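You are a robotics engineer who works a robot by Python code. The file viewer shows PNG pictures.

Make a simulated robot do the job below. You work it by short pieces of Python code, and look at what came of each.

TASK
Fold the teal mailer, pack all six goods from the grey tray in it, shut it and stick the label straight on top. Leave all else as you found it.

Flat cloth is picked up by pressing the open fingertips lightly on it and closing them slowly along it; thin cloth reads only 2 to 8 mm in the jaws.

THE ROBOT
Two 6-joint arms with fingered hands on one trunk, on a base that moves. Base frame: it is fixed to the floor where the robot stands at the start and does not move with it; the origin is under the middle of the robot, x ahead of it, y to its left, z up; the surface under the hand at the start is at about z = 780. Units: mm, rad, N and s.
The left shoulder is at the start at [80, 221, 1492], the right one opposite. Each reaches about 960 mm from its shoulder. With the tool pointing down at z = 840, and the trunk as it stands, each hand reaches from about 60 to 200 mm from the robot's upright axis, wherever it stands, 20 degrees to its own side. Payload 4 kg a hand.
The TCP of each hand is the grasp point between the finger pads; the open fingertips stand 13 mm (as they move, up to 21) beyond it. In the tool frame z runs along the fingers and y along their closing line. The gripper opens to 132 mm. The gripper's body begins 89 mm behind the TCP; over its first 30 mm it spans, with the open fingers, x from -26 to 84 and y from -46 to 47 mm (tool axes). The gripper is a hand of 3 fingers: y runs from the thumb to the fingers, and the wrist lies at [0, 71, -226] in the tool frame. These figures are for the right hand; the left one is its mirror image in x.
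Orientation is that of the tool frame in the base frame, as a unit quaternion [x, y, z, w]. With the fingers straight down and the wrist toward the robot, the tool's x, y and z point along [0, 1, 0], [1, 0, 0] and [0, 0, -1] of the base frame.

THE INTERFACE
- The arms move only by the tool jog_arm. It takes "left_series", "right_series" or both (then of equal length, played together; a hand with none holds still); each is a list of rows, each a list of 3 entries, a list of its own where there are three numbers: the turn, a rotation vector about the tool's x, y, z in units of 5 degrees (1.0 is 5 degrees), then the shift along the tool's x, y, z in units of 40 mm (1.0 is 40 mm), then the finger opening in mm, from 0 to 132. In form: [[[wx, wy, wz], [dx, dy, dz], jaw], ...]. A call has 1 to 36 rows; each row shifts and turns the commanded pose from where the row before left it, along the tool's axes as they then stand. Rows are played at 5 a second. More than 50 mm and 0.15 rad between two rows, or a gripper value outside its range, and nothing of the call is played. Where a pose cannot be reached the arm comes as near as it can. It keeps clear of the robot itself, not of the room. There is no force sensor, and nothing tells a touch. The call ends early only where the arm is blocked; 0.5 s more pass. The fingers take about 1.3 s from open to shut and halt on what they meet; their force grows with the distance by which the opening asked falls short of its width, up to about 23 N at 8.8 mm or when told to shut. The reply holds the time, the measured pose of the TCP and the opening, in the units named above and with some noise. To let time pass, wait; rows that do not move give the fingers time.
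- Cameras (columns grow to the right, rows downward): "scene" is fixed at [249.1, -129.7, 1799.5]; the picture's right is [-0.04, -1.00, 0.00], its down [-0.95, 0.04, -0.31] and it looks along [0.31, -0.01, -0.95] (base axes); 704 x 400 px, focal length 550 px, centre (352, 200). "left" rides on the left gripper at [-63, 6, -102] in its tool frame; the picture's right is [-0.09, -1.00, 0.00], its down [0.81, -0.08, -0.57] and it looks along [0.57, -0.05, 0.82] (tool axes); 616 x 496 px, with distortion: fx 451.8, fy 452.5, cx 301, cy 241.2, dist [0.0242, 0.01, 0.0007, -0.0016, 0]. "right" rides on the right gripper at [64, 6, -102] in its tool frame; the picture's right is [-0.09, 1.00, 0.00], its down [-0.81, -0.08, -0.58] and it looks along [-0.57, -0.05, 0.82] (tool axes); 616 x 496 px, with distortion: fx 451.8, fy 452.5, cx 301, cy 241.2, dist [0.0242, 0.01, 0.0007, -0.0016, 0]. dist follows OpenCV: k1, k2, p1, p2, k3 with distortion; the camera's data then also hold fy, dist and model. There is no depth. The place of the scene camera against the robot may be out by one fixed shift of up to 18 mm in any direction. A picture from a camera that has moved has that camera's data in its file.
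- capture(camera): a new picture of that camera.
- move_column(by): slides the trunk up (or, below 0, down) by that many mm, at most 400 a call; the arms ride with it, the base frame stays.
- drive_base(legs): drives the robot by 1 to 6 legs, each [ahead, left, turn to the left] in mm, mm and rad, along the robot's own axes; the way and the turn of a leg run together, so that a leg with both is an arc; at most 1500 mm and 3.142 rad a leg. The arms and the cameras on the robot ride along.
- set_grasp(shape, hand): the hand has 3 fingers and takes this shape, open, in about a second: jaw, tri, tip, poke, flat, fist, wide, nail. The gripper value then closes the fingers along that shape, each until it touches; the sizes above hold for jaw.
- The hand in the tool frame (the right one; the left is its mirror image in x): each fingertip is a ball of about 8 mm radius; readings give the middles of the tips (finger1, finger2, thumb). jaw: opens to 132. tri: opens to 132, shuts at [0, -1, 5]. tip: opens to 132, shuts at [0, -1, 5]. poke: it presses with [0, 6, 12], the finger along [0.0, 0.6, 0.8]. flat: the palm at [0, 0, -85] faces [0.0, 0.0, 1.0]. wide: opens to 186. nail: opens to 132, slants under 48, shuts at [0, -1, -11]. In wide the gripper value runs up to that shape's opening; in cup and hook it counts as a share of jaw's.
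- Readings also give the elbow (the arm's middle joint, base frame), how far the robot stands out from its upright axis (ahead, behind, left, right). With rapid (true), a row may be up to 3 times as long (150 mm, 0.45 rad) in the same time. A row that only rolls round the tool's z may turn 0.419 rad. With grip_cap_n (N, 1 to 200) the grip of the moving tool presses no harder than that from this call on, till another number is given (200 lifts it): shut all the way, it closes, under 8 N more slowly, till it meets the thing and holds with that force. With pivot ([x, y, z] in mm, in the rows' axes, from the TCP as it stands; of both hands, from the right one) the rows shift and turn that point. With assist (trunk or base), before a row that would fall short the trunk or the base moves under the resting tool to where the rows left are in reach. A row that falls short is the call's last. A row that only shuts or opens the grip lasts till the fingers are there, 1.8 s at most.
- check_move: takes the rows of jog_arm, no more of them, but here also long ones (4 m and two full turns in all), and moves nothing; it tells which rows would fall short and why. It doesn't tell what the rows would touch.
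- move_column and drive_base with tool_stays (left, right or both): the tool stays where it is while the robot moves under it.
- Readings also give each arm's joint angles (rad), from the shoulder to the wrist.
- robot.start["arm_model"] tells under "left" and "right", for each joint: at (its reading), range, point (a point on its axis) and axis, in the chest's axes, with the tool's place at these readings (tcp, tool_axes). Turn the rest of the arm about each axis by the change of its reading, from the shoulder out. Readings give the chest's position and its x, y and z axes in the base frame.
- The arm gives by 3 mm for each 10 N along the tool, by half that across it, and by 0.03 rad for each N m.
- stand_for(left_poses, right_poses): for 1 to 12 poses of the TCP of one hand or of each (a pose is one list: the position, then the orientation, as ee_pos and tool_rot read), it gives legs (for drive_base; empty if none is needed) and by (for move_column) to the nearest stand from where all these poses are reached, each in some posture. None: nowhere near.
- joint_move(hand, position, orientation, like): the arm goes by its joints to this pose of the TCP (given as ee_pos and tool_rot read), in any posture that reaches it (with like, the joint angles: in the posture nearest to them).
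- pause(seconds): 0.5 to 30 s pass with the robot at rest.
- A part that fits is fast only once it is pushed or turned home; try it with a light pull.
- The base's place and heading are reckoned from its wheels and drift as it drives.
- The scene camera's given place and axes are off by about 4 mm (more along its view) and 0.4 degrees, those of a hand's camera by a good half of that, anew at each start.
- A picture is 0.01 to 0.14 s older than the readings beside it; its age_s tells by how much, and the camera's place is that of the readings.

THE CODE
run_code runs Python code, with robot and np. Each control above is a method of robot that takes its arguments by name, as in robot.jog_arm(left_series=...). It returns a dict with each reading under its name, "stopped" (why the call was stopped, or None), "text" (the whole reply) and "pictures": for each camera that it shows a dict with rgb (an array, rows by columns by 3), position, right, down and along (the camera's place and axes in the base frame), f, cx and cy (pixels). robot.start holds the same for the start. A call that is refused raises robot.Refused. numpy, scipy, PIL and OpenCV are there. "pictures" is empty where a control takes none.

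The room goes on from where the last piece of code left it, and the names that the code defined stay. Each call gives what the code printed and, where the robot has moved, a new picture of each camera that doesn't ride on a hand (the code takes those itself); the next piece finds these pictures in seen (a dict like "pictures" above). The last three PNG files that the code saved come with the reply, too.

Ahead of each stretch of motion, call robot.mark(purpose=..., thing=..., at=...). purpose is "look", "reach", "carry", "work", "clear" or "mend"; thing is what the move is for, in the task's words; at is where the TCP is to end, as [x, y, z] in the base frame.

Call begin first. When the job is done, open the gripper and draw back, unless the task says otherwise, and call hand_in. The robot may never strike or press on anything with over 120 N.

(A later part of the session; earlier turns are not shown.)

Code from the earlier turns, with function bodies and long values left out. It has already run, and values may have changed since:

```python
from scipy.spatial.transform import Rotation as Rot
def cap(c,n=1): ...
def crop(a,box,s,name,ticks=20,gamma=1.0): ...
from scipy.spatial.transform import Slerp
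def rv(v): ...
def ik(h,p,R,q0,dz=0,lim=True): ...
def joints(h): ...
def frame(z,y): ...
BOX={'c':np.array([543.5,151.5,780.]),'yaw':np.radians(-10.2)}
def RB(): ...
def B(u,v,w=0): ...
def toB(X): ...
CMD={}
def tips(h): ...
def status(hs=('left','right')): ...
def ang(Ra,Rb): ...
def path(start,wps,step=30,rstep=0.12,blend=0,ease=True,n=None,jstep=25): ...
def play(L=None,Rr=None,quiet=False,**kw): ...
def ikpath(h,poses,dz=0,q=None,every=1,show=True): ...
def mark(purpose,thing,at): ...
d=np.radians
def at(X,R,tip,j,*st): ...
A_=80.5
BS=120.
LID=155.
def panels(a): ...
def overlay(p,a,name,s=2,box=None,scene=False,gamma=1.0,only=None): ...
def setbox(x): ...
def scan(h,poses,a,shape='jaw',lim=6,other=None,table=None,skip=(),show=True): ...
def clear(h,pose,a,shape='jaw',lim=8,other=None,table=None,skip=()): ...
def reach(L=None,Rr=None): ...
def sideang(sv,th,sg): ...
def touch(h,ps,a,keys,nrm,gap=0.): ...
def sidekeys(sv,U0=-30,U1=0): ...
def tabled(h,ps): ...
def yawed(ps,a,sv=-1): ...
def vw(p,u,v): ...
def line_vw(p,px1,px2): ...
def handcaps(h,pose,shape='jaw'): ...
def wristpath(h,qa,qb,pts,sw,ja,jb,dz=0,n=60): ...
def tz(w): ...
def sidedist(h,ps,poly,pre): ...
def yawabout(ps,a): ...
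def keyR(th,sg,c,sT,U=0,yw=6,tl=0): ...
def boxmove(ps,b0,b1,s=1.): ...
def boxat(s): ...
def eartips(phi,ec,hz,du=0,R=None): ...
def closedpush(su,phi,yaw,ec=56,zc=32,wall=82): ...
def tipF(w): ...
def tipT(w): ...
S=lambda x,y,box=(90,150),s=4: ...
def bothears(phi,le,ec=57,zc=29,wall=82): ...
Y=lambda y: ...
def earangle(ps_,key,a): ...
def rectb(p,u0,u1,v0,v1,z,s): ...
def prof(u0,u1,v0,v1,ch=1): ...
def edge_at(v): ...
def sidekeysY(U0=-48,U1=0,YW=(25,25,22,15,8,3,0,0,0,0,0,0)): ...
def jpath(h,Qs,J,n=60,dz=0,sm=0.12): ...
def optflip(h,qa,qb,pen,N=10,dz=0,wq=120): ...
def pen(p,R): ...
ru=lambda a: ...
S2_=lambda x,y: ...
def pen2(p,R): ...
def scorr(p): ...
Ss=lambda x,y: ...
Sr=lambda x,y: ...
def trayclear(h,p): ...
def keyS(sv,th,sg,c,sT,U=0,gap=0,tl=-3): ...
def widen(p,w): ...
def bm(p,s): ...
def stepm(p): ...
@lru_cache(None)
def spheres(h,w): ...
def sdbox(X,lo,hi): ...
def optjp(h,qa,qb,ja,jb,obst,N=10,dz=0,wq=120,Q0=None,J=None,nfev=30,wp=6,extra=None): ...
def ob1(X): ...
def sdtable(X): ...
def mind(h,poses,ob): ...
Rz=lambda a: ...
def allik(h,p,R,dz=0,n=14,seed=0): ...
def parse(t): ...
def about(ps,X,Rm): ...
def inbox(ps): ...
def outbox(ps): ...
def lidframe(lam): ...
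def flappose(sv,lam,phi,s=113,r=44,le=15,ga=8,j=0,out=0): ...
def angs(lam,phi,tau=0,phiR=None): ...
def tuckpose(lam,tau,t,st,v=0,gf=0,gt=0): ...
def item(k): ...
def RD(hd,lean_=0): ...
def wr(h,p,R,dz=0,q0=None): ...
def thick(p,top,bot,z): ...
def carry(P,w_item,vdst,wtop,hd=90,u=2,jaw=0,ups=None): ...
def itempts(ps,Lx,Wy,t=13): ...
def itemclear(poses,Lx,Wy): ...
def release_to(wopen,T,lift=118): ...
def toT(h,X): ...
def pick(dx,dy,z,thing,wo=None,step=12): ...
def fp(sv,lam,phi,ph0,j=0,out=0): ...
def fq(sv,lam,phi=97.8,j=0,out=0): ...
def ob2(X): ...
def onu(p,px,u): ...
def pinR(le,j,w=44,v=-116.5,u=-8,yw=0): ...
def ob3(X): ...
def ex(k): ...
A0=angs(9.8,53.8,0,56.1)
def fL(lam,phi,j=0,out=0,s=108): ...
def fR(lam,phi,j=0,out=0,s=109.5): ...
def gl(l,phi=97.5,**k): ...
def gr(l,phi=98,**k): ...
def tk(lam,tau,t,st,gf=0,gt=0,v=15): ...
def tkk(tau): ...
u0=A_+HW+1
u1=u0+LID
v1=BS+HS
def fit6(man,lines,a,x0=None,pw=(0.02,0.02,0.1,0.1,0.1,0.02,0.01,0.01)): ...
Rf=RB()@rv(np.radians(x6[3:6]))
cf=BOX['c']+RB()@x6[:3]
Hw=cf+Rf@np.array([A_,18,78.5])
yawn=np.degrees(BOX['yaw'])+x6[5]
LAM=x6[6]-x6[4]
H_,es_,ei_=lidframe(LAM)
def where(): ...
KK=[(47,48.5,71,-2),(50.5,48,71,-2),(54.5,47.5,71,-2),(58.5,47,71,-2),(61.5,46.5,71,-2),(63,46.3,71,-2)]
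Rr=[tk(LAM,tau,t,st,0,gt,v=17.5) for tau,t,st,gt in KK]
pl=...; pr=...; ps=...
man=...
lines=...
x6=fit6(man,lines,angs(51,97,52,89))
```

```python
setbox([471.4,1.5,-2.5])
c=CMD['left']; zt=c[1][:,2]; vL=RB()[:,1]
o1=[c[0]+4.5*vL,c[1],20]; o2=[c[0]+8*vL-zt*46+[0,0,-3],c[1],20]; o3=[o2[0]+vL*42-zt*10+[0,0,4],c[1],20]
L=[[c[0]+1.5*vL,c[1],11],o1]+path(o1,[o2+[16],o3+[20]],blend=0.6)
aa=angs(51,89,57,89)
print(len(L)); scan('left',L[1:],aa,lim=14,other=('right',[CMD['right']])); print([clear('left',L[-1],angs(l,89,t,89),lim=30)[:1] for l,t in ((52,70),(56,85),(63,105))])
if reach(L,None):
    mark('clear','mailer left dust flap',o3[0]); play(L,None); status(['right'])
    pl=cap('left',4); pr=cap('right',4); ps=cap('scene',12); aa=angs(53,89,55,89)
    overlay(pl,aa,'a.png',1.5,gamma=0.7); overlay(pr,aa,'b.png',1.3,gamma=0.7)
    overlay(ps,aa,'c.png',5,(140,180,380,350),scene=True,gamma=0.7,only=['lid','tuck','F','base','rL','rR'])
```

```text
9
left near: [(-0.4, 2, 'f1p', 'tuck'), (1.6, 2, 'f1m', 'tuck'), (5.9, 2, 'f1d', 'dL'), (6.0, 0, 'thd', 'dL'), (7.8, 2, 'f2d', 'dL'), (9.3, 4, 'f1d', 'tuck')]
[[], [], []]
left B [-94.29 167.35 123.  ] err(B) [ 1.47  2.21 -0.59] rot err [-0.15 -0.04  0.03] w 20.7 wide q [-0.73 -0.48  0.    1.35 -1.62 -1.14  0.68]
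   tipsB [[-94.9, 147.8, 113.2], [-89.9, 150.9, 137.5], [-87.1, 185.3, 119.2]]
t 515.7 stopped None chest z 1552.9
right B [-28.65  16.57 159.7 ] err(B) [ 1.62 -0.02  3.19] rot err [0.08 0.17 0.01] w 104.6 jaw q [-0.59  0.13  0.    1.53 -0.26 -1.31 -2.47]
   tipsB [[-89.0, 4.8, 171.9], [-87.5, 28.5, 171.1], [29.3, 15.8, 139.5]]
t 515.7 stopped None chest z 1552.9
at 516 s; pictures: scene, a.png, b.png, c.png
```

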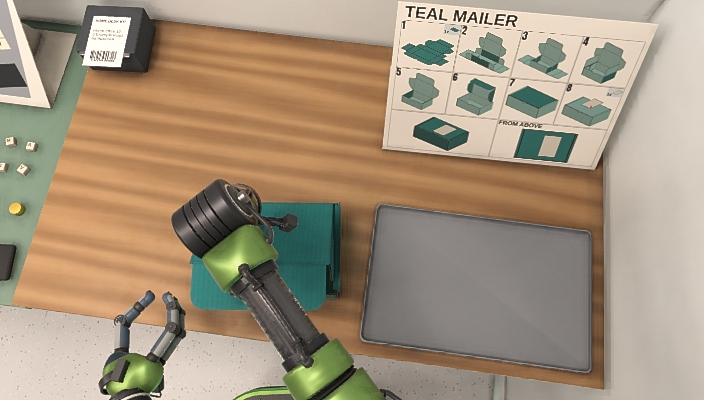

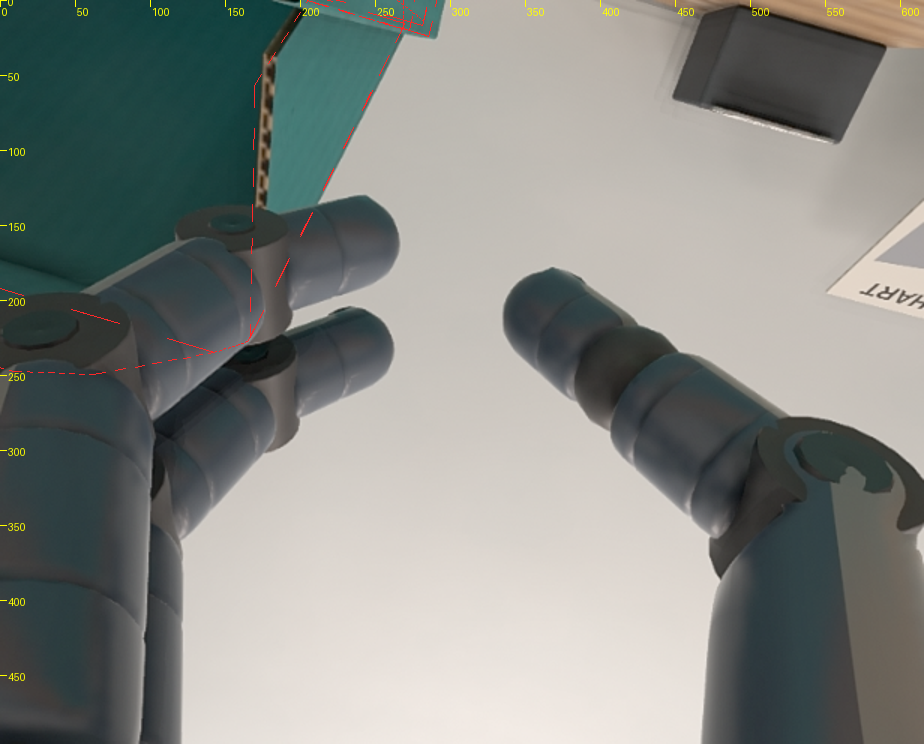

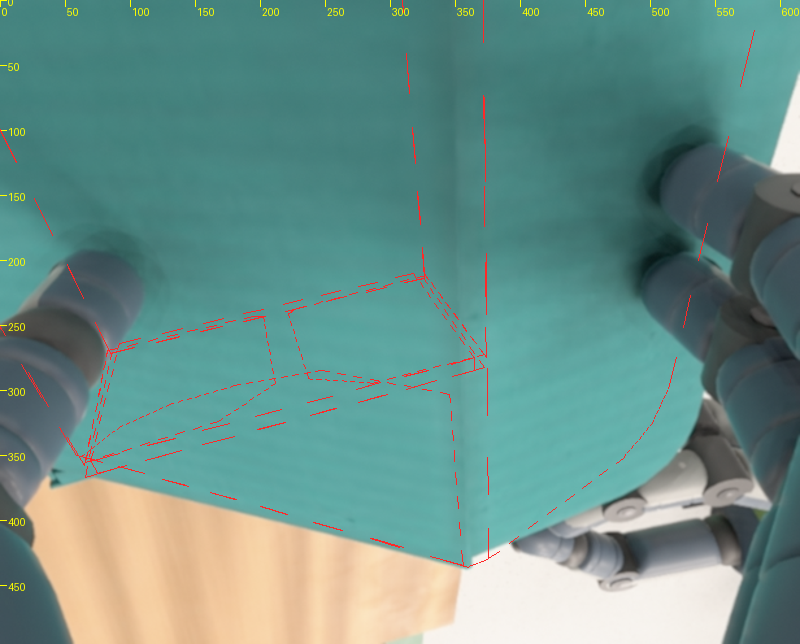

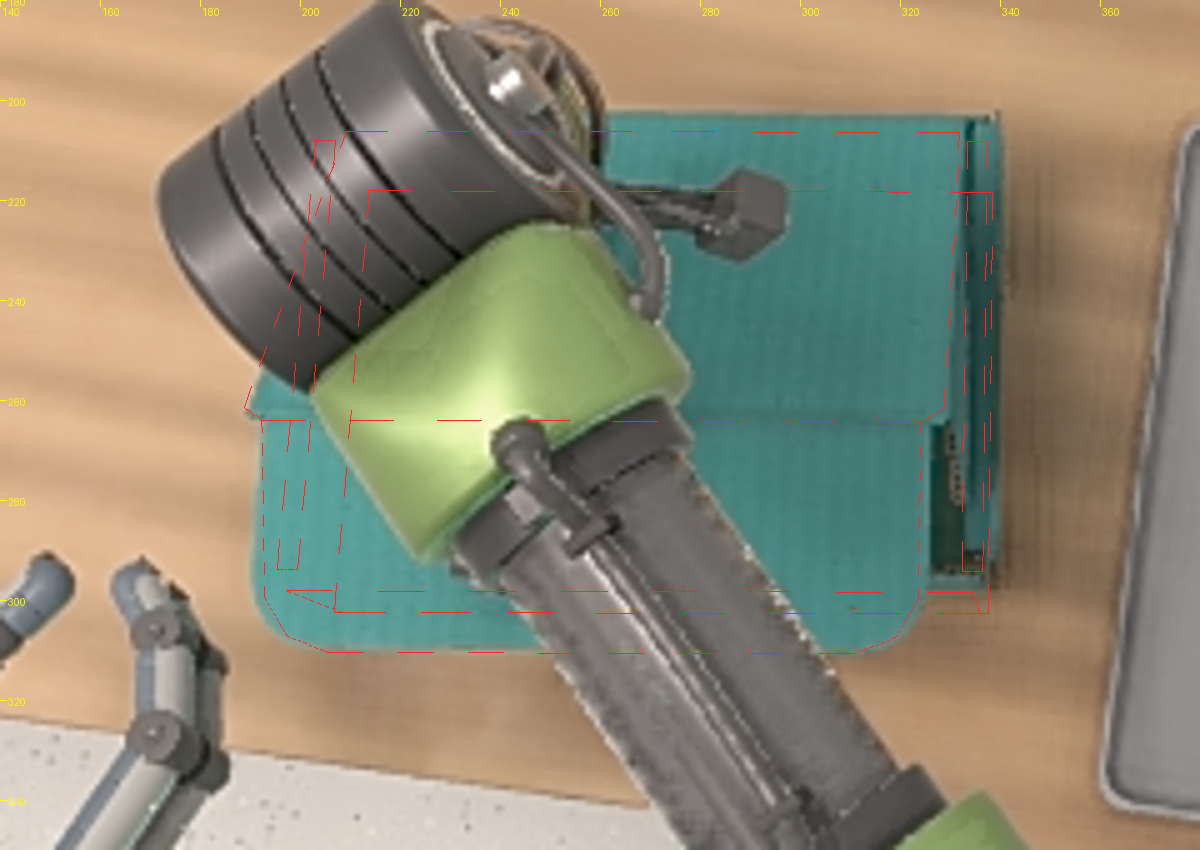

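```python
man=[(ps,1,'lid',(u1,110),(189.3,263.3)),(ps,1,'lid',(u1,-110),(330,264.3)),(ps,1,'lid',(u0,-110),(332.5,203.5)),(ps,1,'sR',(81,-v1),(339.3,202.7)),(ps,1,'sR',(-81,-v1),(339.3,296)),(ps,1,'F',(-156.5,-117),(336,295)),
     (pl,0,'sL',(81,v1),(290,24)),(pr,0,'sL',(81,v1),(40,374)),(pr,0,'lid',(u1,110),(361,438)),(pr,0,'tuck',(u1,103),(363,427))]
lines=[(pr,0,'lid',(u0,110),(u1,110),np.array([80,368.])),(pr,0,'tuck',(u1,103),(368,102),np.array([480,381.])),(ps,1,'tuck',(385,-82),(385,82),np.array([205,310])),(ps,1,'tuck',(385,-82),(385,82),np.array([310,310.3])),(pr,0,'tuck',(385,-82),(385,82),np.array([606,80.]))]
x6=fit6(man,lines,angs(55,89,42,89))
crop(pr,(0,300,616,496),2.2,'b.png',20,gamma=0.7)
```

```text
[11.  -2.2 -1.8 -0.1 -3.7 -0.4 51.6 41. ] [ 0.2 -0.8 -0.1 -0.6  0.9 -0.3 -0.4  0.  -1.8 -1.5 -0.2  0.9 -0.9  0.6  1.  -0.2  0.7 -0.3  0.4 -0.3  0.4  0.9 -0.1  0.5  0.3]
base corners w [-7.1, -6.9, 3.5, 3.3] (FL FR BR BL)
at 516 s; pictures: b.png
```

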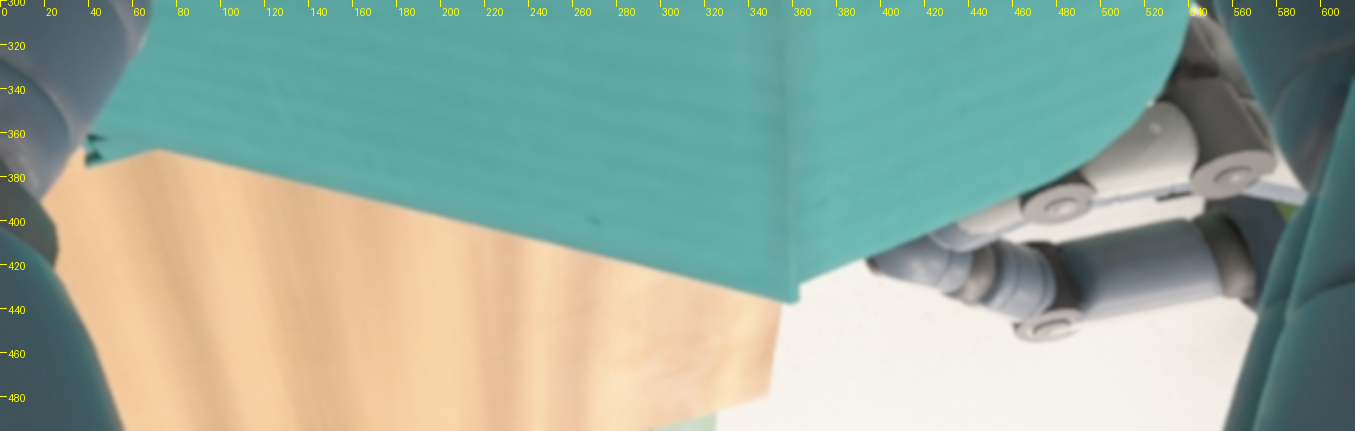

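```python
FLAT=(0.02,0.02,10,10,10,0.02,0.01,0.01)
def adopt(x):
    c=BOX['c']+RB()@np.r_[x[:2],0]; setbox([c[0],c[1]-0.6,np.degrees(BOX['yaw'])+x[5]]); print('BOX',np.round(BOX['c'],1),round(float(np.degrees(BOX['yaw'])),1))
x6=fit6(man,lines,angs(55,89,42,89),pw=FLAT); adopt(x6)
LAM=x6[6]; H_,es_,ei_=lidframe(LAM); print(LAM,x6[7],where())
tp=[toB(t)-H_ for t in tips('right')]; print([(round(float(t@es_),1),round(float(t@ei_),1)) for t in tp])
def tipuw(l,t): return np.round([80.5-155*np.sin(d(l))-72*np.sin(d(l+t)),78.5+155*np.cos(d(l))+72*np.cos(d(l+t))],1)
for l,t in ((55,41),(57,70),(59,90),(60,100),(61,105),(64,104),(70,102)): print(l,t,tipuw(l,t))
```

```text
[ 5.7 -1.6  0.   0.  -0.  -0.2 54.9 39.5] [ 0.4 -0.6 -0.1 -0.8  0.5  0.2 -0.7  0.4 -2.  -2.1 -0.4  0.4 -0.6 -0.   1.3 -0.7  0.4 -0.8  0.1 -0.8  1.   1.  -0.2  0.1  0.3]
base corners w [0.0, -0.0, 0.0, 0.0] (FL FR BR BL)
BOX [477.    0.3 780. ] -2.7
54.88734678823082 39.463705430950526 ('tau', np.float64(45.621855919322286), 't', np.float64(48.398736566565766), 'st', np.float64(80.73024453588725), 'gt', np.float64(3.07869960531025), 'v', np.float64(18.32638917185928))
[(197.0, 24.3), (195.4, 24.2), (81.6, -17.1)]
55 41 [-118.1  159.9]
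57 70 [-107.   119.6]
59 90 [-89.4  96.6]
60 100 [-78.4  88.3]
61 105 [-72.5  83.8]
64 104 [-73.8  76. ]
70 102 [-75.2  60.2]
at 516 s; pictures: none, as the robot has not moved
```

```python
def tkeys(K,n,v=18):
    K=np.array(K,float); s=np.r_[0,np.cumsum(np.abs(np.diff(K[:,1]))+3*np.abs(np.diff(K[:,0]))+np.abs(np.diff(K[:,5]))*1.5+0.3*np.abs(np.diff(K[:,2])))]; s/=s[-1]
    t=np.arange(1,n+1)/n; t=np.where(t<0.2,t*t/0.32,np.where(t>0.8,1-(1-t)**2/0.32,(t-0.1)/0.8))
    KK=np.array([np.interp(t,s,K[:,i]) for i in range(6)]).T
    return [tk(*k,v=v) for k in KK],KK
Rr,KK=tkeys([(54.9,40,48.4,81,-5,3),(55,43,48.4,81.5,-5.5,-1),(55.7,50,48,85,-7,-2),(56.5,60,47,90,-7,-2),(57.3,70,46,96,-7,-2)],9)
print([round(p[2]) for p in Rr],[round(float(np.degrees(ang(a[1],b[1]))),1) for a,b in zip([CMD['right']]+Rr,Rr)])
scan('right',Rr,[angs(k[0],89,k[1]+8,89) for k in KK],lim=6)
if reach(None,Rr):
    mark('work','mailer tuck flap, fold in',tk(61,105,43,116)[0]); play(None,Rr)
    pl=cap('left',4); pr=cap('right',4); ps=cap('scene',12); aa=angs(57.3,89,70,89)
    overlay(pl,aa,'a.png',1.2,gamma=0.7); overlay(pr,aa,'b.png',1.6,gamma=0.7)
    overlay(ps,aa,'c.png',5,(140,180,380,350),scene=True,gamma=0.7,only=['lid','tuck','F','base','rL','rR'])
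```

```text
[103, 102, 99, 95, 90, 86, 81, 76, 75] [0.3, 0.1, 1.5, 2.5, 2.7, 2.8, 3.1, 2.6, 0.9]
right near: [(-1.6, 5, 'thd', 'lid'), (-0.6, 7, 'f1d', 'tuck'), (-0.6, 7, 'f2d', 'tuck')]
right B [-43.04  18.92 145.  ] err(B) [-0.54  0.92  3.36] rot err [ 0.09  0.32 -0.22] w 74.5 jaw q [-0.71 -0.02  0.    1.62 -0.52 -1.11 -2.26]
   tipsB [[-88.2, 7.5, 140.1], [-89.0, 30.6, 139.8], [2.0, 18.1, 141.3]]
t 518.2 stopped None chest z 1552.9
at 518 s; pictures: scene, a.png, b.png, c.png
```

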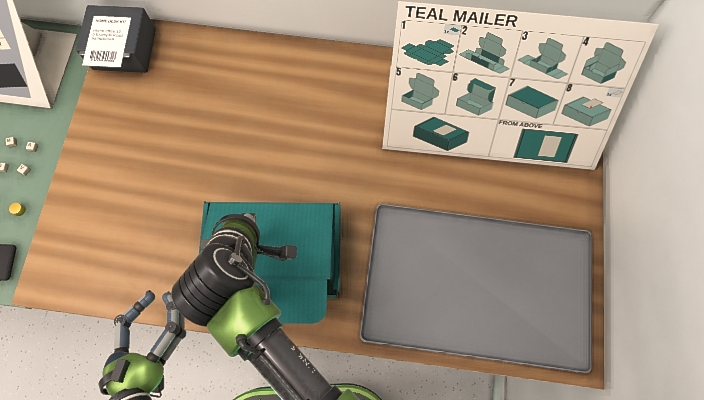

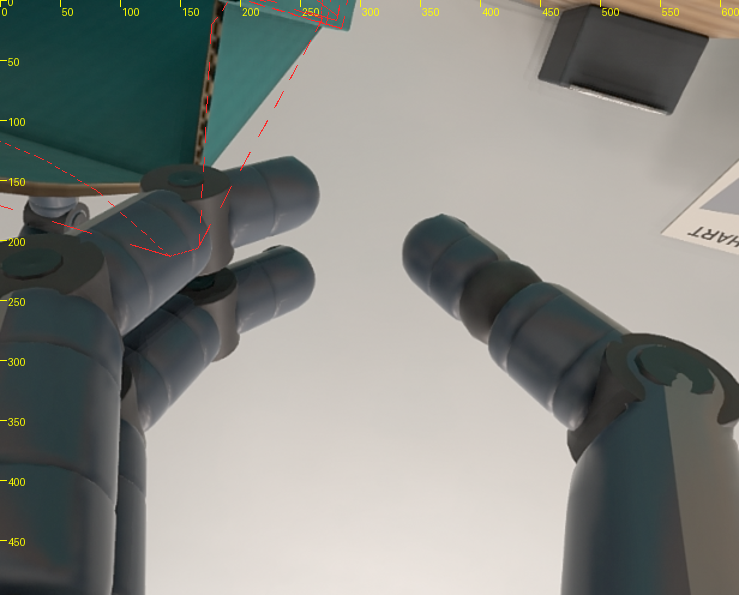

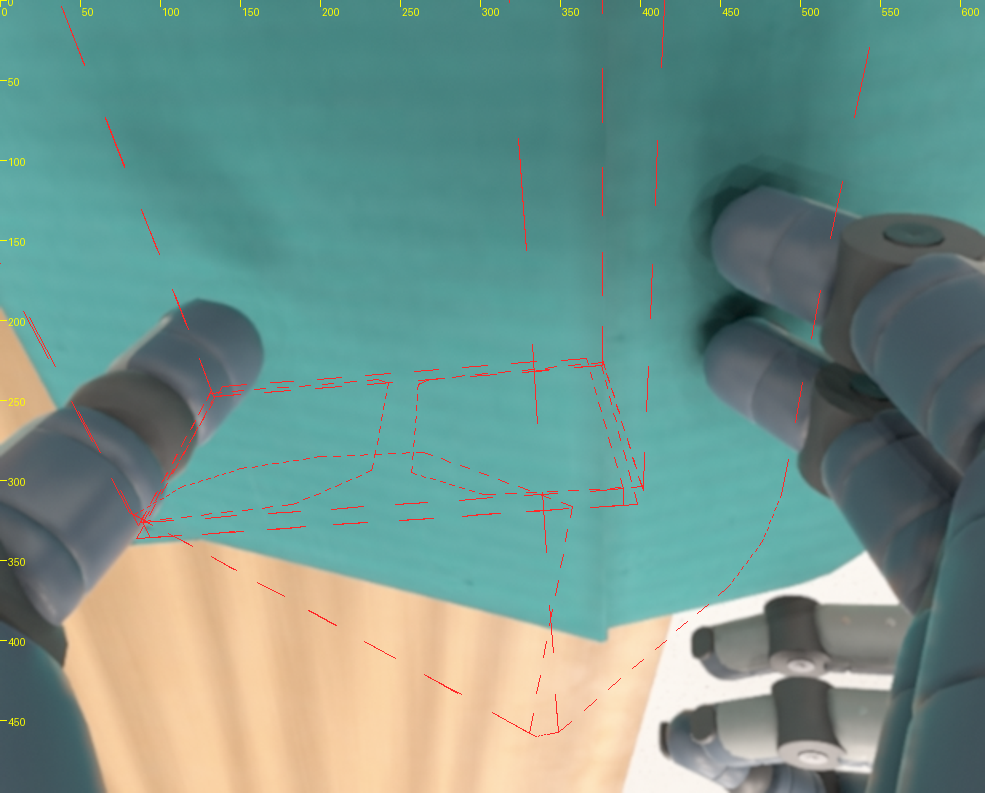

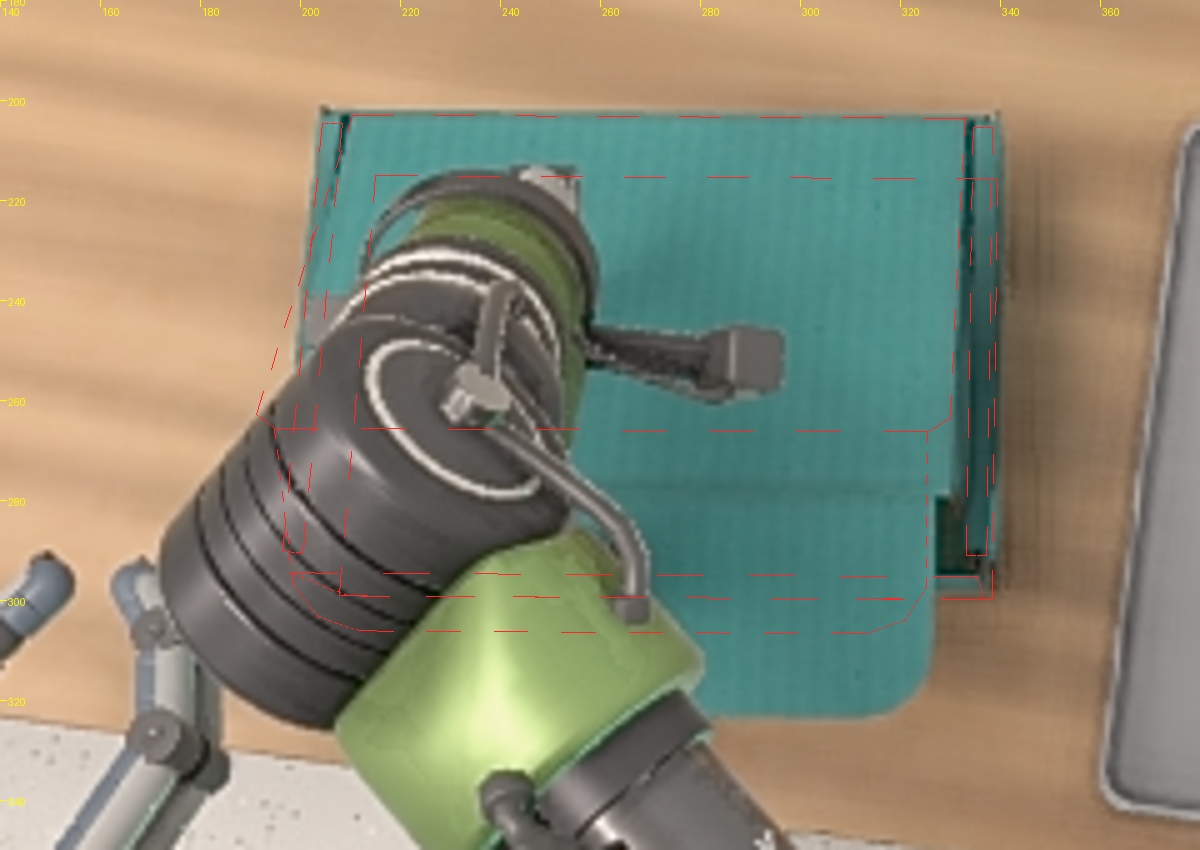

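```python
man=[(ps,1,'lid',(u1,-110),(330,279.3)),(ps,1,'lid',(u0,-110),(332.5,203.5)),(ps,1,'sR',(81,-v1),(339.3,202.7)),(ps,1,'sL',(81,v1),(204.7,201.5)),(ps,1,'sR',(-81,-v1),(339.3,296)),(ps,1,'F',(-156.5,-117),(336,294.7)),
     (pl,0,'sL',(81,v1),(290,24)),(pr,0,'lid',(u1,110),(379,400)),(pr,0,'tuck',(u1,103),(380,392))]
lines=[(pr,0,'lid',(u0,110),(u1,110),np.array([140,339.])),(pr,0,'tuck',(u1,103),(368,102),np.array([490,366.])),(ps,1,'tuck',(385,-82),(385,82),np.array([285,323])),(ps,1,'tuck',(385,-82),(385,82),np.array([310,323.2])),(pl,0,'tuck',(u1,103),(368,102),np.array([100,156.]))]
x6=fit6(man,lines,angs(70,89,28,89),pw=FLAT); adopt(x6)
L0,T0=x6[6],x6[7]; aa=angs(L0,89,T0,89)
overlay(pl,aa,'a.png',1.5,gamma=0.7); overlay(pr,aa,'b.png',1.3,gamma=0.7)
def sidep(lam,tau,le=22,ga=0,t=46,v=88,j=0,out=0,dn=0):
    H,es,ei=lidframe(lam); Kc=H+es*LID; et=np.cos(d(tau))*es+np.sin(d(tau))*ei; no=np.sin(d(tau))*es-np.cos(d(tau))*ei; ev=np.array([0,1.,0])
    z0=-ev*np.cos(d(ga))-et*np.sin(d(ga)); z=z0*np.cos(d(le))-no*np.sin(d(le)); y=no*np.cos(d(le))+z0*np.sin(d(le))
    return at(B(*(Kc+et*t+ev*v-z0*out+no*dn)),RB()@frame(z,y),np.array([0,-0.5,4.5]),j)
for le,ga in ((22,0),(22,15),(22,-15),(30,10)):
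    for l,t in ((L0,T0),(64,52),(59,75),(58,86)):
        p_=sidep(l,t,le,ga); S=allik('left',p_[0],p_[1])
        print(le,ga,round(l),round(t),[np.round(q,2).tolist() for q in S][:2] if isinstance(S,list) else S,clear('left',p_,angs(l,89,t,89),lim=14,skip=('tuck',))[:2])
```

```text
[ 0.5 -0.1  0.   0.  -0.  -0.1 68.4 32.7] [ 0.4 -1.5  0.7  0.  -0.6  0.3  0.2  0.5 -2.  -2.3 -0.4  0.5 -0.7 -0.  -0.2 -0.1 -0.3 -0.5  0.4  0.5  0.2  0.2  0.4]
base corners w [0.0, -0.0, 0.0, 0.0] (FL FR BR BL)
BOX [477.5   0.1 780. ] -2.8
22 0 68 33 [[0.22, -0.21, 0.0, 1.52, -2.6, 1.31, 1.12], [0.22, -0.21, 0.0, 1.52, 0.54, -1.31, -2.03]] []
22 0 64 52 [[0.25, -0.26, 0.0, 1.53, -2.46, 1.09, 0.89], [0.25, -0.26, 0.0, 1.53, 0.68, -1.09, -2.25]] []
22 0 59 75 [[0.28, -0.29, 0.0, 1.46, -2.15, 0.87, 0.49], [0.28, -0.29, 0.0, 1.46, 0.99, -0.87, -2.65]] [(12.6, 'thm', 'dL'), (13.7, 'thd', 'dL')]
22 0 58 86 [[0.29, -0.28, 0.0, 1.37, -1.9, 0.8, 0.18], [0.29, -0.28, 0.0, 1.37, 1.25, -0.8, -2.96]] [(3.9, 'thm', 'dL'), (4.9, 'thd', 'dL')]
22 15 68 33 [[0.24, -0.32, 0.0, 1.58, -2.54, 1.17, 1.28], [0.24, -0.32, 0.0, 1.58, 0.6, -1.17, -1.86]] []
22 15 64 52 [[0.28, -0.34, 0.0, 1.52, -2.33, 0.95, 0.98], [0.28, -0.34, 0.0, 1.52, 0.81, -0.95, -2.16]] []
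22 15 59 75 [[0.3, -0.32, 0.0, 1.37, -1.9, 0.78, 0.46], [0.3, -0.32, 0.0, 1.37, 1.24, -0.78, -2.69]] []
22 15 58 86 [[0.31, -0.27, 0.0, 1.23, -1.59, 0.78, 0.08]] [(6.3, 'thm', 'dL'), (7.3, 'thd', 'dL')]
22 -15 68 33 [[0.16, -0.1, 0.0, 1.45, -2.66, 1.42, 0.96], [0.16, -0.1, 0.0, 1.45, 0.48, -1.42, -2.18]] []
22 -15 64 52 [[0.18, -0.18, 0.0, 1.53, -2.57, 1.21, 0.8], [0.18, -0.18, 0.0, 1.53, 0.57, -1.21, -2.34]] []
22 -15 59 75 [[0.21, -0.25, 0.0, 1.54, -2.37, 0.96, 0.51], [0.21, -0.25, 0.0, 1.54, 0.78, -0.96, -2.64]] [(8.4, 'thm', 'dL'), (10.2, 'thd', 'dL')]
22 -15 58 86 [[0.23, -0.27, 0.0, 1.5, -2.17, 0.84, 0.26], [0.23, -0.27, 0.0, 1.5, 0.97, -0.83, -2.88]] [(1.1, 'thm', 'dL'), (2.5, 'thd', 'dL')]
30 10 68 33 [[0.15, -0.32, 0.0, 1.67, -2.73, 1.2, 1.39], [0.15, -0.32, 0.0, 1.67, 0.42, -1.2, -1.75]] []
30 10 64 52 [[0.18, -0.38, 0.0, 1.64, -2.57, 0.93, 1.16], [0.18, -0.38, 0.0, 1.64, 0.57, -0.92, -1.98]] []
30 10 59 75 [[0.21, -0.39, 0.0, 1.52, -2.15, 0.65, 0.67], [0.21, -0.39, 0.0, 1.52, 0.99, -0.65, -2.47]] []
30 10 58 86 [[0.23, -0.36, 0.0, 1.4, -1.75, 0.58, 0.22], [0.23, -0.36, 0.0, 1.41, 1.39, -0.58, -2.92]] [(8.8, 'thm', 'dL'), (9.7, 'thd', 'dL')]
at 518 s; pictures: a.png, b.png
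```

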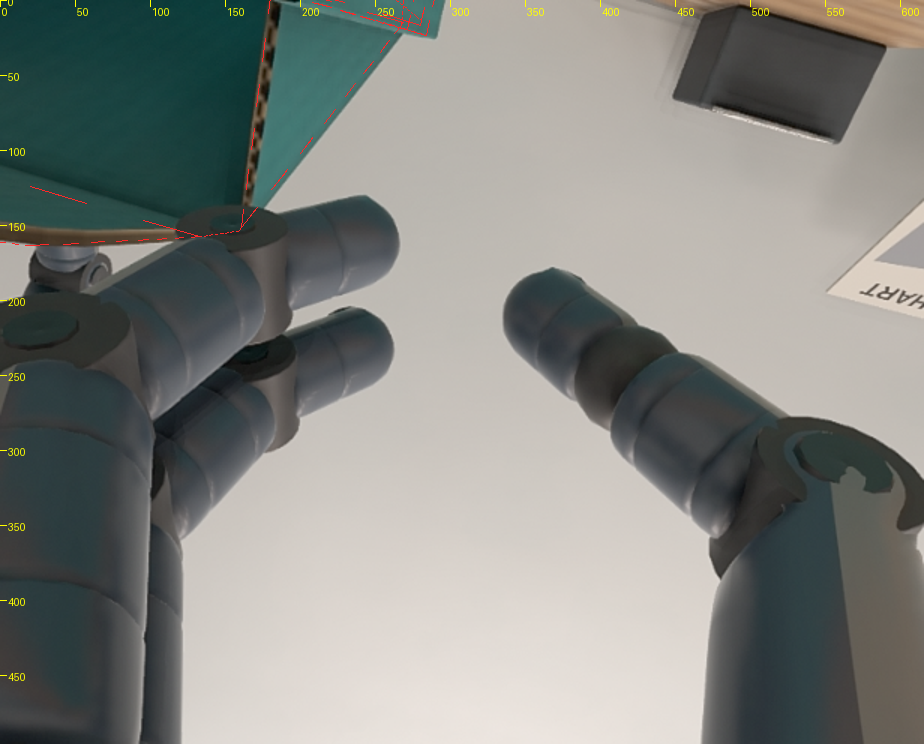

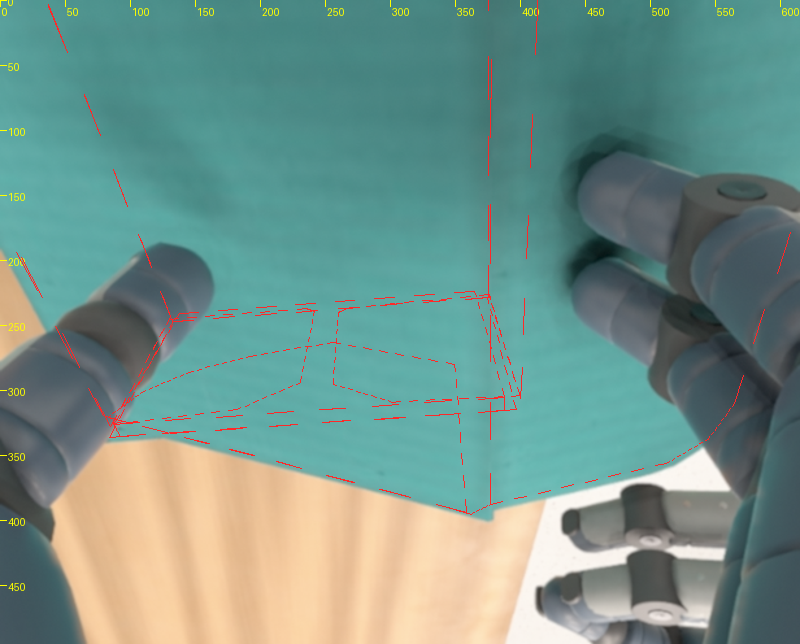

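```python
def sp(l,t,**k): return sidep(l,t,le=26,ga=10,**k)
g=sp(L0,T0,j=36); hv=sp(L0,T0,j=38,out=42,dn=2)
c=CMD['left']; print(np.degrees(ang(c[1],g[1])),toB(c[0]),toB(hv[0]),toB(g[0]))
aa=angs(L0,89,T0,89)
sl=Slerp([0,1],Rot.from_matrix([c[1],g[1]]))
L=path(c,[[(c[0]+hv[0])/2+RB()@np.array([-6,8,4.]),sl(0.5).as_matrix(),30],hv,g+[14]],step=30,rstep=0.135,blend=0.7)
print(len(L)); Qq,_=ikpath('left',L); print(np.round(Qq[:,[0,1,3,4,5,6]].T,2)); scan('left',L,aa,lim=18,other=('right',[CMD['right']]))
RK=[(L0,T0),(67.6,41),(66,52),(62,70),(58,84)]
def rollrows(n):
    K=np.array(RK); t=np.arange(1,n+1)/n; t=np.where(t<0.2,t*t/0.32,np.where(t>0.8,1-(1-t)**2/0.32,(t-0.1)/0.8)); ta=K[0,1]+t*(K[-1,1]-K[0,1])
    return [(float(np.interp(x,K[:,1],K[:,0])),float(x)) for x in ta]
LT=rollrows(9); L2=[sp(l,t) for l,t in LT]
scan('left',L2,[angs(l,89,t,89) for l,t in LT],lim=18,other=('right',[CMD['right']]),skip=('tuck',))
print(reach(L+L2,None))
```

```text
77.44575430590004 [-102.75  166.32  123.59] [-117.42  133.13  129.43] [-109.88   91.77  128.88]
15
left ik err max 0.0 at 5 min [-0.66 -0.61  0.    1.41 -1.62 -1.27 -1.98] max [ 0.36 -0.29  0.    1.77  0.5  -0.26  0.64] end [ 0.2  -0.3   0.    1.62  0.5  -1.21 -1.84]
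[[-0.66 -0.48 -0.28 -0.07  0.1   0.22  0.29  0.33  0.35  0.36  0.36  0.33  0.28  0.22  0.2 ]
 [-0.51 -0.56 -0.6  -0.61 -0.61 -0.58 -0.54 -0.49 -0.43 -0.37 -0.3  -0.29 -0.3  -0.3  -0.3 ]
 [ 1.41  1.51  1.6   1.67  1.72  1.76  1.77  1.76  1.73  1.69  1.63  1.61  1.62  1.62  1.62]
 [-1.62 -1.61 -1.53 -1.11 -0.08  0.34  0.43  0.47  0.48  0.49  0.5   0.5   0.5   0.5   0.5 ]
 [-1.03 -0.78 -0.5  -0.27 -0.26 -0.44 -0.64 -0.82 -0.98 -1.13 -1.26 -1.27 -1.25 -1.22 -1.21]
 [ 0.64  0.53  0.34 -0.19 -1.3  -1.78 -1.91 -1.95 -1.97 -1.98 -1.98 -1.95 -1.91 -1.86 -1.84]]
left near: [(13.8, 14, 'thd', 'tuck'), (14.3, 14, 'f1d', 'tuck'), (14.3, 14, 'f2d', 'tuck'), (18.0, 14, 'thm', 'tuck'), (30.0, 14, 'f1d', 'Of2m'), (31.7, 14, 'f1d', 'Of2d'), (33.0, 14, 'f2d', 'Of2m'), (34.7, 14, 'f2d', 'Of2d')]
left near: [(8.9, 8, 'thm', 'dL'), (9.9, 8, 'thd', 'dL'), (17.5, 5, 'thm', 'sL'), (37.8, 8, 'f2d', 'Of2d')]
left hand would fall short: row 8, 9, 10, 11, 21, 22, 23 (row 8: the arm would meet the robot's body; short by 5.0 mm and 0.122 rad; another posture of the arm reaches the last pose; with assist the robot looks for a place from which the rows are in reach)
False
at 518 s; pictures: scene
```

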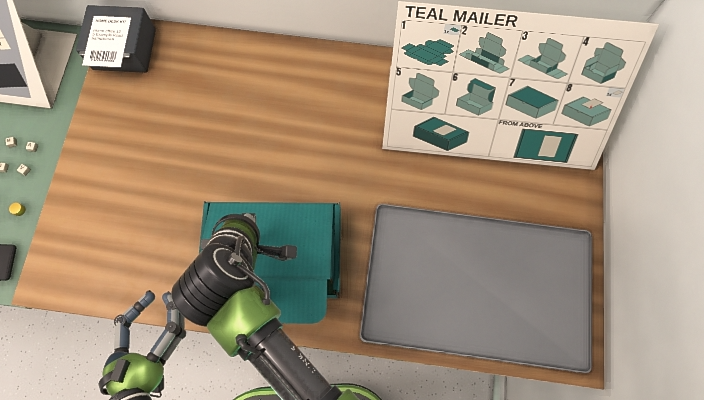

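```python
print(np.round(ikpath('left',L+L2)[0][15:,[0,1,3,4,5,6]],2))
for le,ga in ((30,0),(30,-6),(33,0)):
    def sp(l,t,le=le,ga=ga,**k): return sidep(l,t,le=le,ga=ga,**k)
    g=sp(L0,T0,j=36); hv=sp(L0,T0,j=38,out=24,t=66,dn=1)
    q=np.array([0.2,-0.3,0,1.62,0.5,-1.21,-1.84]); L2=[sp(l,t) for l,t in LT]
    print(le,ga,[np.round(ik('left',p_[0],p_[1],q)[0][[0,1,5,6]],2).tolist() for p_ in (hv,g,L2[4],L2[6],L2[8])],clear('left',L2[-1],angs(58,89,84,89),lim=14,skip=('tuck',))[:1],clear('left',g,aa,lim=14)[:2],clear('left',L2[0],aa,lim=4)[:4])
```

```text
left ik err max 0.0 at 20 min [-0.66 -0.61  0.    1.37 -1.62 -1.27 -2.89] max [ 0.36 -0.29  0.    1.77  1.35 -0.26  0.64] end [ 0.27 -0.33  0.    1.37  1.35 -0.69 -2.89]
[[ 0.2  -0.31  1.62  0.52 -1.18 -1.86]
 [ 0.22 -0.33  1.6   0.57 -1.08 -1.95]
 [ 0.23 -0.35  1.58  0.66 -0.98 -2.07]
 [ 0.24 -0.35  1.55  0.76 -0.88 -2.21]
 [ 0.25 -0.36  1.51  0.88 -0.81 -2.35]
 [ 0.26 -0.35  1.47  1.02 -0.75 -2.52]
 [ 0.27 -0.34  1.43  1.17 -0.71 -2.69]
 [ 0.27 -0.33  1.39  1.3  -0.69 -2.84]
 [ 0.27 -0.33  1.37  1.35 -0.69 -2.89]]
Traceback (most recent call last):
  File "code345", line 4, in <module>
    g=sp(L0,T0,j=36); hv=sp(L0,T0,j=38,out=24,t=66,dn=1)
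                         ~~^^^^^^^^^^^^^^^^^^^^^^^^^^^^^
TypeError: sp() got multiple values for argument 't'
at 518 s; pictures: none, as the robot has not moved
```

```python
for le,ga in ((30,0),(30,-6),(33,0)):
    def sp(lam,tau,le=le,ga=ga,**k): return sidep(lam,tau,le=le,ga=ga,**k)
    g=sp(L0,T0,j=36); hv=sp(L0,T0,j=38,out=24,t=66,dn=1)
    q=np.array([0.2,-0.3,0,1.62,0.5,-1.21,-1.84]); L2=[sp(l,t) for l,t in LT]
    print(le,ga,[np.round(ik('left',p_[0],p_[1],q)[0][[0,1,5,6]],2).tolist() for p_ in (hv,g,L2[4],L2[6],L2[8])],clear('left',L2[-1],angs(58,89,84,89),lim=14,skip=('tuck',))[:1],clear('left',g,aa,lim=14)[:2],clear('left',sp(L0,T0,j=3),aa,lim=4)[:6])
```

```text
30 0 [[0.25, -0.29, -1.31, -1.99], [0.14, -0.25, -1.28, -1.89], [0.19, -0.36, -0.83, -2.28], [0.21, -0.37, -0.68, -2.57], [0.21, -0.36, -0.63, -2.76]] [(8.7, 'thm', 'dL')] [(12.8, 'thd', 'tuck'), (13.4, 'f1d', 'tuck')] [(-1.3, 'thd', 'tuck'), (-0.9, 'f1d', 'tuck'), (-0.9, 'f2d', 'tuck'), (3.7, 'thm', 'tuck')]
30 -6 [[0.22, -0.24, -1.35, -2.06], [0.13, -0.21, -1.33, -1.96], [0.17, -0.33, -0.88, -2.31], [0.19, -0.35, -0.72, -2.56], [0.19, -0.36, -0.65, -2.73]] [(7.6, 'thm', 'dL')] [(12.8, 'thd', 'tuck'), (13.4, 'f1d', 'tuck')] [(-1.3, 'thd', 'tuck'), (-0.9, 'f1d', 'tuck'), (-0.9, 'f2d', 'tuck'), (3.5, 'thm', 'tuck')]
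33 0 [[0.21, -0.3, -1.3, -1.94], [0.11, -0.27, -1.28, -1.83], [0.15, -0.38, -0.79, -2.19], [0.17, -0.39, -0.62, -2.48], [0.17, -0.39, -0.55, -2.69]] [(9.9, 'thm', 'dL')] [(12.1, 'thd', 'tuck'), (12.7, 'f1d', 'tuck')] [(-1.8, 'thd', 'tuck'), (-1.2, 'f1d', 'tuck'), (-1.2, 'f2d', 'tuck'), (3.2, 'thm', 'tuck')]
at 518 s; pictures: none, as the robot has not moved
```

```python
def sp(lam,tau,**k): return sidep(lam,tau,le=30,ga=-2,**k)
g=sp(L0,T0,j=36); hv=sp(L0,T0,j=38,out=34,t=52,dn=1)
qa=joints('left'); qa,_=ik('left',CMD['left'][0],CMD['left'][1],qa); qb,_=ik('left',hv[0],hv[1],np.array([0.2,-0.3,0,1.62,0.5,-1.21,-1.84])); print(qa,qb)
H_,es_,ei_=lidframe(L0); Kc_=H_+es_*LID; et_=np.cos(d(T0))*es_+np.sin(d(T0))*ei_; no_=np.sin(d(T0))*es_-np.cos(d(T0))*ei_
Rsp,Rrr=spheres('right',76); RX=CMD['right'][0]+Rsp@CMD['right'][1].T
def ob4(X):
    Xb=toB(X); Y=np.c_[(Xb-H_)@es_,Xb[:,1],(Xb-H_)@ei_]; Z=np.c_[(Xb-Kc_)@et_,Xb[:,1],(Xb-Kc_)@no_]
    dl=(np.linalg.norm(X[:,None]-RX[None],axis=2)-Rrr).min(1)
    return np.min([sdtable(X)-25,sdbox(Xb,[-84,-122,0],[82,122,82])-10,sdbox(Y,[0,-113,-2],[155,113,60])-12,sdbox(Z,[0,-103,-2],[72,103,2])-14,dl-25],axis=0)
Q,J=optjp('left',qa,qb,20,38,ob4,N=9)
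Lj,QQ=jpath('left',Q,J,n=60,sm=0.06)
L=path(CMD['left'],Lj+[g+[14]],step=36,rstep=0.135,blend=0.3)
print(len(L),[list(map(int,toB(p[0]))) for p in L]); Qq,_=ikpath('left',L); print(np.round(Qq[:,[0,1,3,4,5,6]].T,2)); scan('left',L,aa,lim=18,other=('right',[CMD['right']]))
L2=[sp(l,t) for l,t in LT]
print(reach(L+L2,None))
```

```text
[-0.73 -0.48  0.    1.35 -1.62 -1.14  0.68] [ 0.26 -0.23  0.    1.62  0.4  -1.35 -2.03]
16 [[-101, 166, 122], [-98, 165, 120], [-97, 164, 119], [-96, 163, 120], [-96, 160, 121], [-96, 156, 122], [-97, 153, 124], [-99, 150, 126], [-101, 147, 128], [-104, 142, 128], [-108, 136, 127], [-111, 130, 128], [-113, 124, 129], [-112, 111, 129], [-110, 98, 129], [-109, 91, 129]]
left ik err max 0.0 at 3 min [-0.71 -0.53  0.    1.41 -1.55 -1.34 -2.02] max [ 0.25 -0.23  0.    1.88  0.4  -0.94  0.58] end [ 0.14 -0.24  0.    1.63  0.39 -1.3  -1.91]
[[-0.71 -0.66 -0.59 -0.5  -0.4  -0.29 -0.18 -0.07  0.03  0.11  0.17  0.22  0.25  0.21  0.16  0.14]
 [-0.49 -0.51 -0.53 -0.53 -0.53 -0.51 -0.49 -0.46 -0.42 -0.38 -0.33 -0.28 -0.23 -0.24 -0.24 -0.24]
 [ 1.41  1.52  1.62  1.71  1.78  1.83  1.87  1.88  1.86  1.83  1.77  1.7   1.62  1.62  1.63  1.63]
 [-1.55 -1.39 -1.22 -1.04 -0.84 -0.63 -0.43 -0.24 -0.07  0.07  0.19  0.3   0.4   0.39  0.39  0.39]
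 [-1.11 -1.05 -1.   -0.96 -0.94 -0.94 -0.97 -1.02 -1.09 -1.16 -1.23 -1.29 -1.34 -1.33 -1.31 -1.3 ]
 [ 0.58  0.36  0.13 -0.13 -0.4  -0.69 -0.96 -1.21 -1.44 -1.62 -1.78 -1.91 -2.02 -1.98 -1.94 -1.91]]
left near: [(11.5, 10, 'f2d', 'tuck'), (12.8, 15, 'thd', 'tuck'), (13.2, 11, 'f1d', 'tuck'), (13.6, 5, 'f2m', 'tuck'), (17.4, 15, 'thm', 'tuck'), (25.9, 15, 'f1d', 'Of2m'), (27.6, 15, 'f1d', 'Of2d'), (32.7, 15, 'f1m', 'Of2m')]
True
at 518 s; pictures: scene
```

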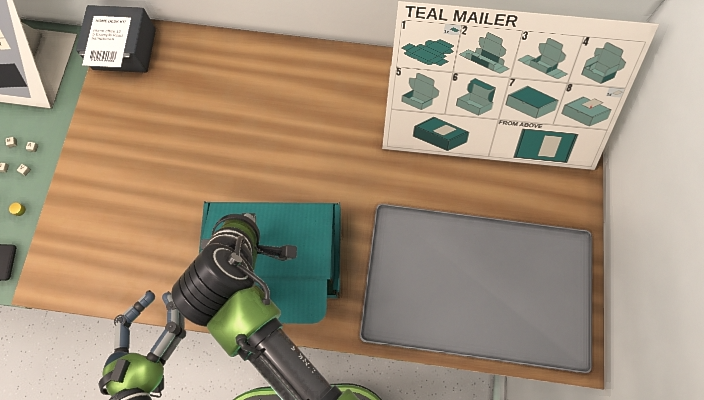

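```python
mark('reach','mailer tuck flap, left end',g[0]); play(L,None,grip_cap_n=200); status(['right'])
pl=cap('left',4); pr=cap('right',3); ps=cap('scene',8)
overlay(pl,aa,'a.png',1.7,gamma=0.7); overlay(pr,aa,'b.png',1.2,gamma=0.7)
```

```text
left B [-108.19   92.41  129.3 ] err(B) [0.96 0.76 0.01] rot err [-0.03 -0.22  0.21] w 36.0 wide q [ 0.14 -0.25  0.    1.64  0.39 -1.29 -1.91]
   tipsB [[-125.6, 75.1, 146.7], [-101.4, 74.2, 150.3], [-102.5, 102.9, 104.2]]
t 522.1 stopped None chest z 1552.9
right B [-43.66  19.26 144.8 ] err(B) [-0.66  1.22  3.16] rot err [ 0.42  0.17 -0.14] w 74.9 jaw q [-0.71 -0.02  0.    1.62 -0.52 -1.1  -2.26]
   tipsB [[-88.7, 7.7, 139.7], [-89.6, 30.6, 138.3], [1.4, 18.5, 141.2]]
t 522.1 stopped None chest z 1552.9
at 522 s; pictures: scene, a.png, b.png
```

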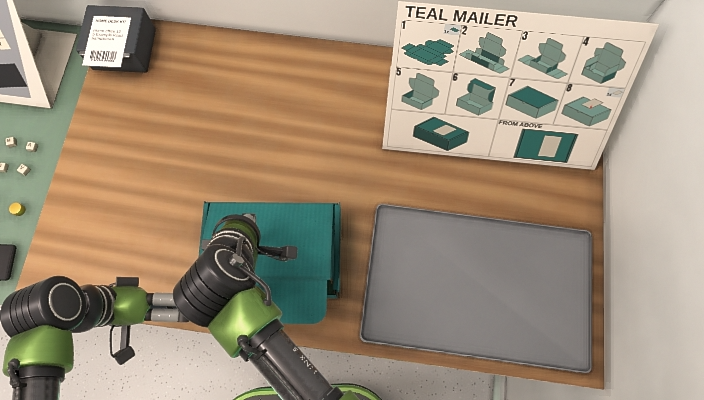

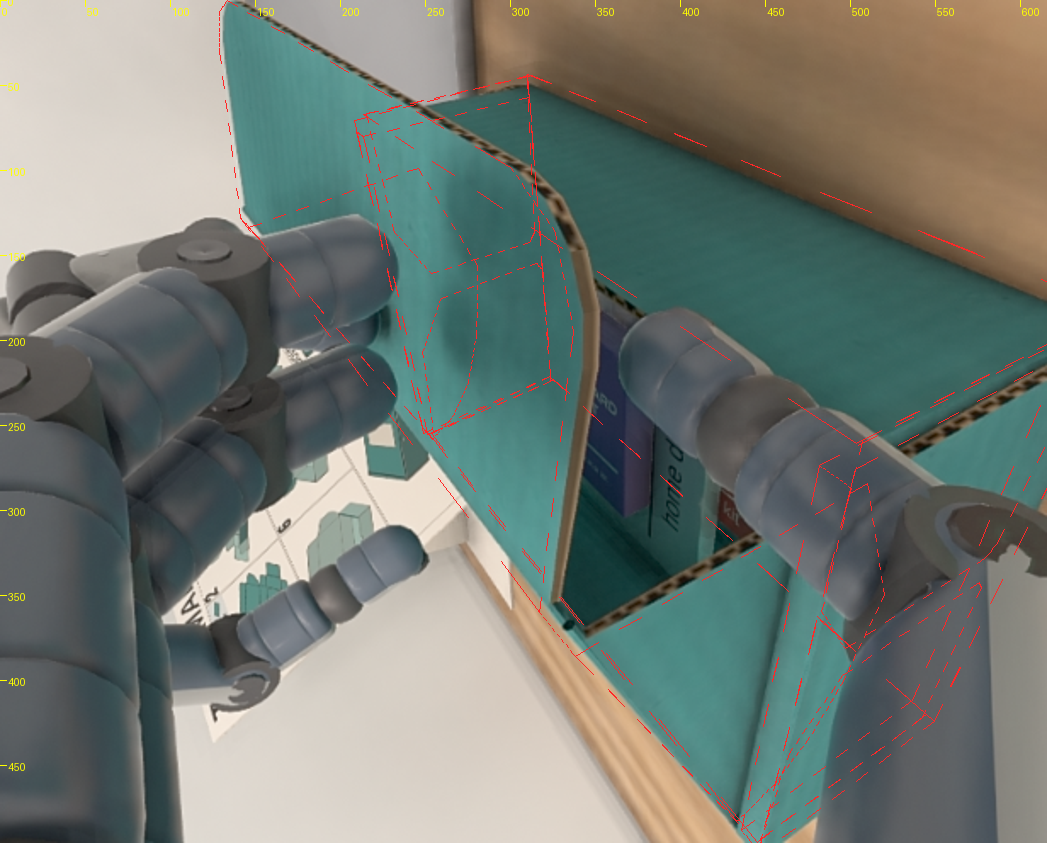

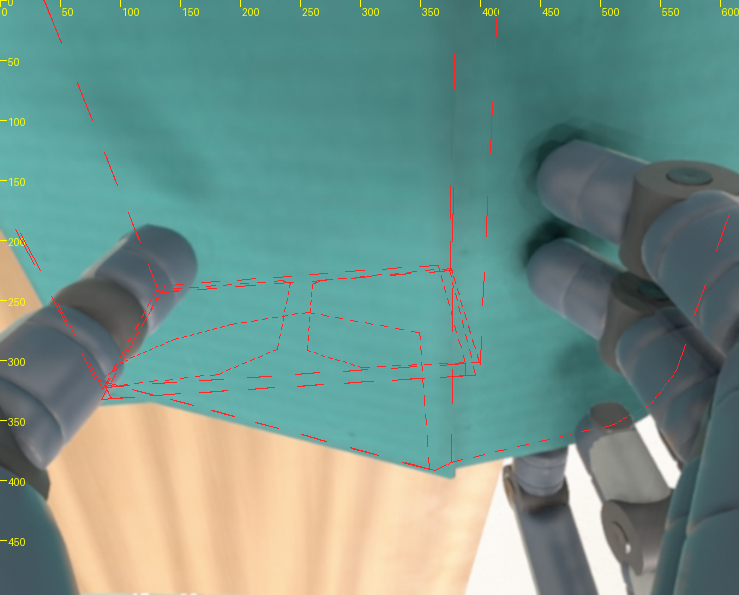

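```python
mark('work','mailer tuck flap, fold in',sp(58,84)[0])
g0=sp(L0,T0,dn=-1.5)
play([[g0[0],g0[1],14],g0,g0,g0],None,grip_cap_n=200,quiet=True)
LT1=[(68.3,34.5),(67.8,39.5),(67,46),(65.8,53),(64.3,60),(62.8,66),(62.2,69)]
L=[sp(l,t,dn=-1.5) for l,t in LT1]
play(L,None); status(['right'])
pl=cap('left',4); pr=cap('right',3); ps=cap('scene',8); aa=angs(62.2,89,69,89)
overlay(pl,aa,'a.png',1.7,gamma=0.7); overlay(pr,aa,'b.png',1.2,gamma=0.7)
overlay(ps,aa,'c.png',5,(140,180,380,350),scene=True,gamma=0.7,only=['lid','tuck','F','base','rL','rR'])
```

```text
left B [-89.78  92.7  121.7 ] err(B) [2.12 1.06 0.24] rot err [-0.26  0.17 -0.08] w 4.6 wide q [ 0.2  -0.36  0.    1.58  0.77 -0.78 -2.42]
   tipsB [[-102.7, 85.9, 117.3], [-81.9, 86.3, 130.8], [-82.4, 96.3, 114.2]]
t 526.1 stopped None chest z 1552.9
right B [-42.56  19.31 144.2 ] err(B) [0.44 1.27 2.56] rot err [ 0.42  0.01 -0.22] w 74.2 jaw q [-0.71 -0.02  0.    1.62 -0.52 -1.1  -2.25]
   tipsB [[-88.6, 7.1, 137.9], [-88.2, 31.1, 139.0], [2.5, 18.5, 140.7]]
t 526.1 stopped None chest z 1552.9
at 526 s; pictures: scene, a.png, b.png, c.png
```

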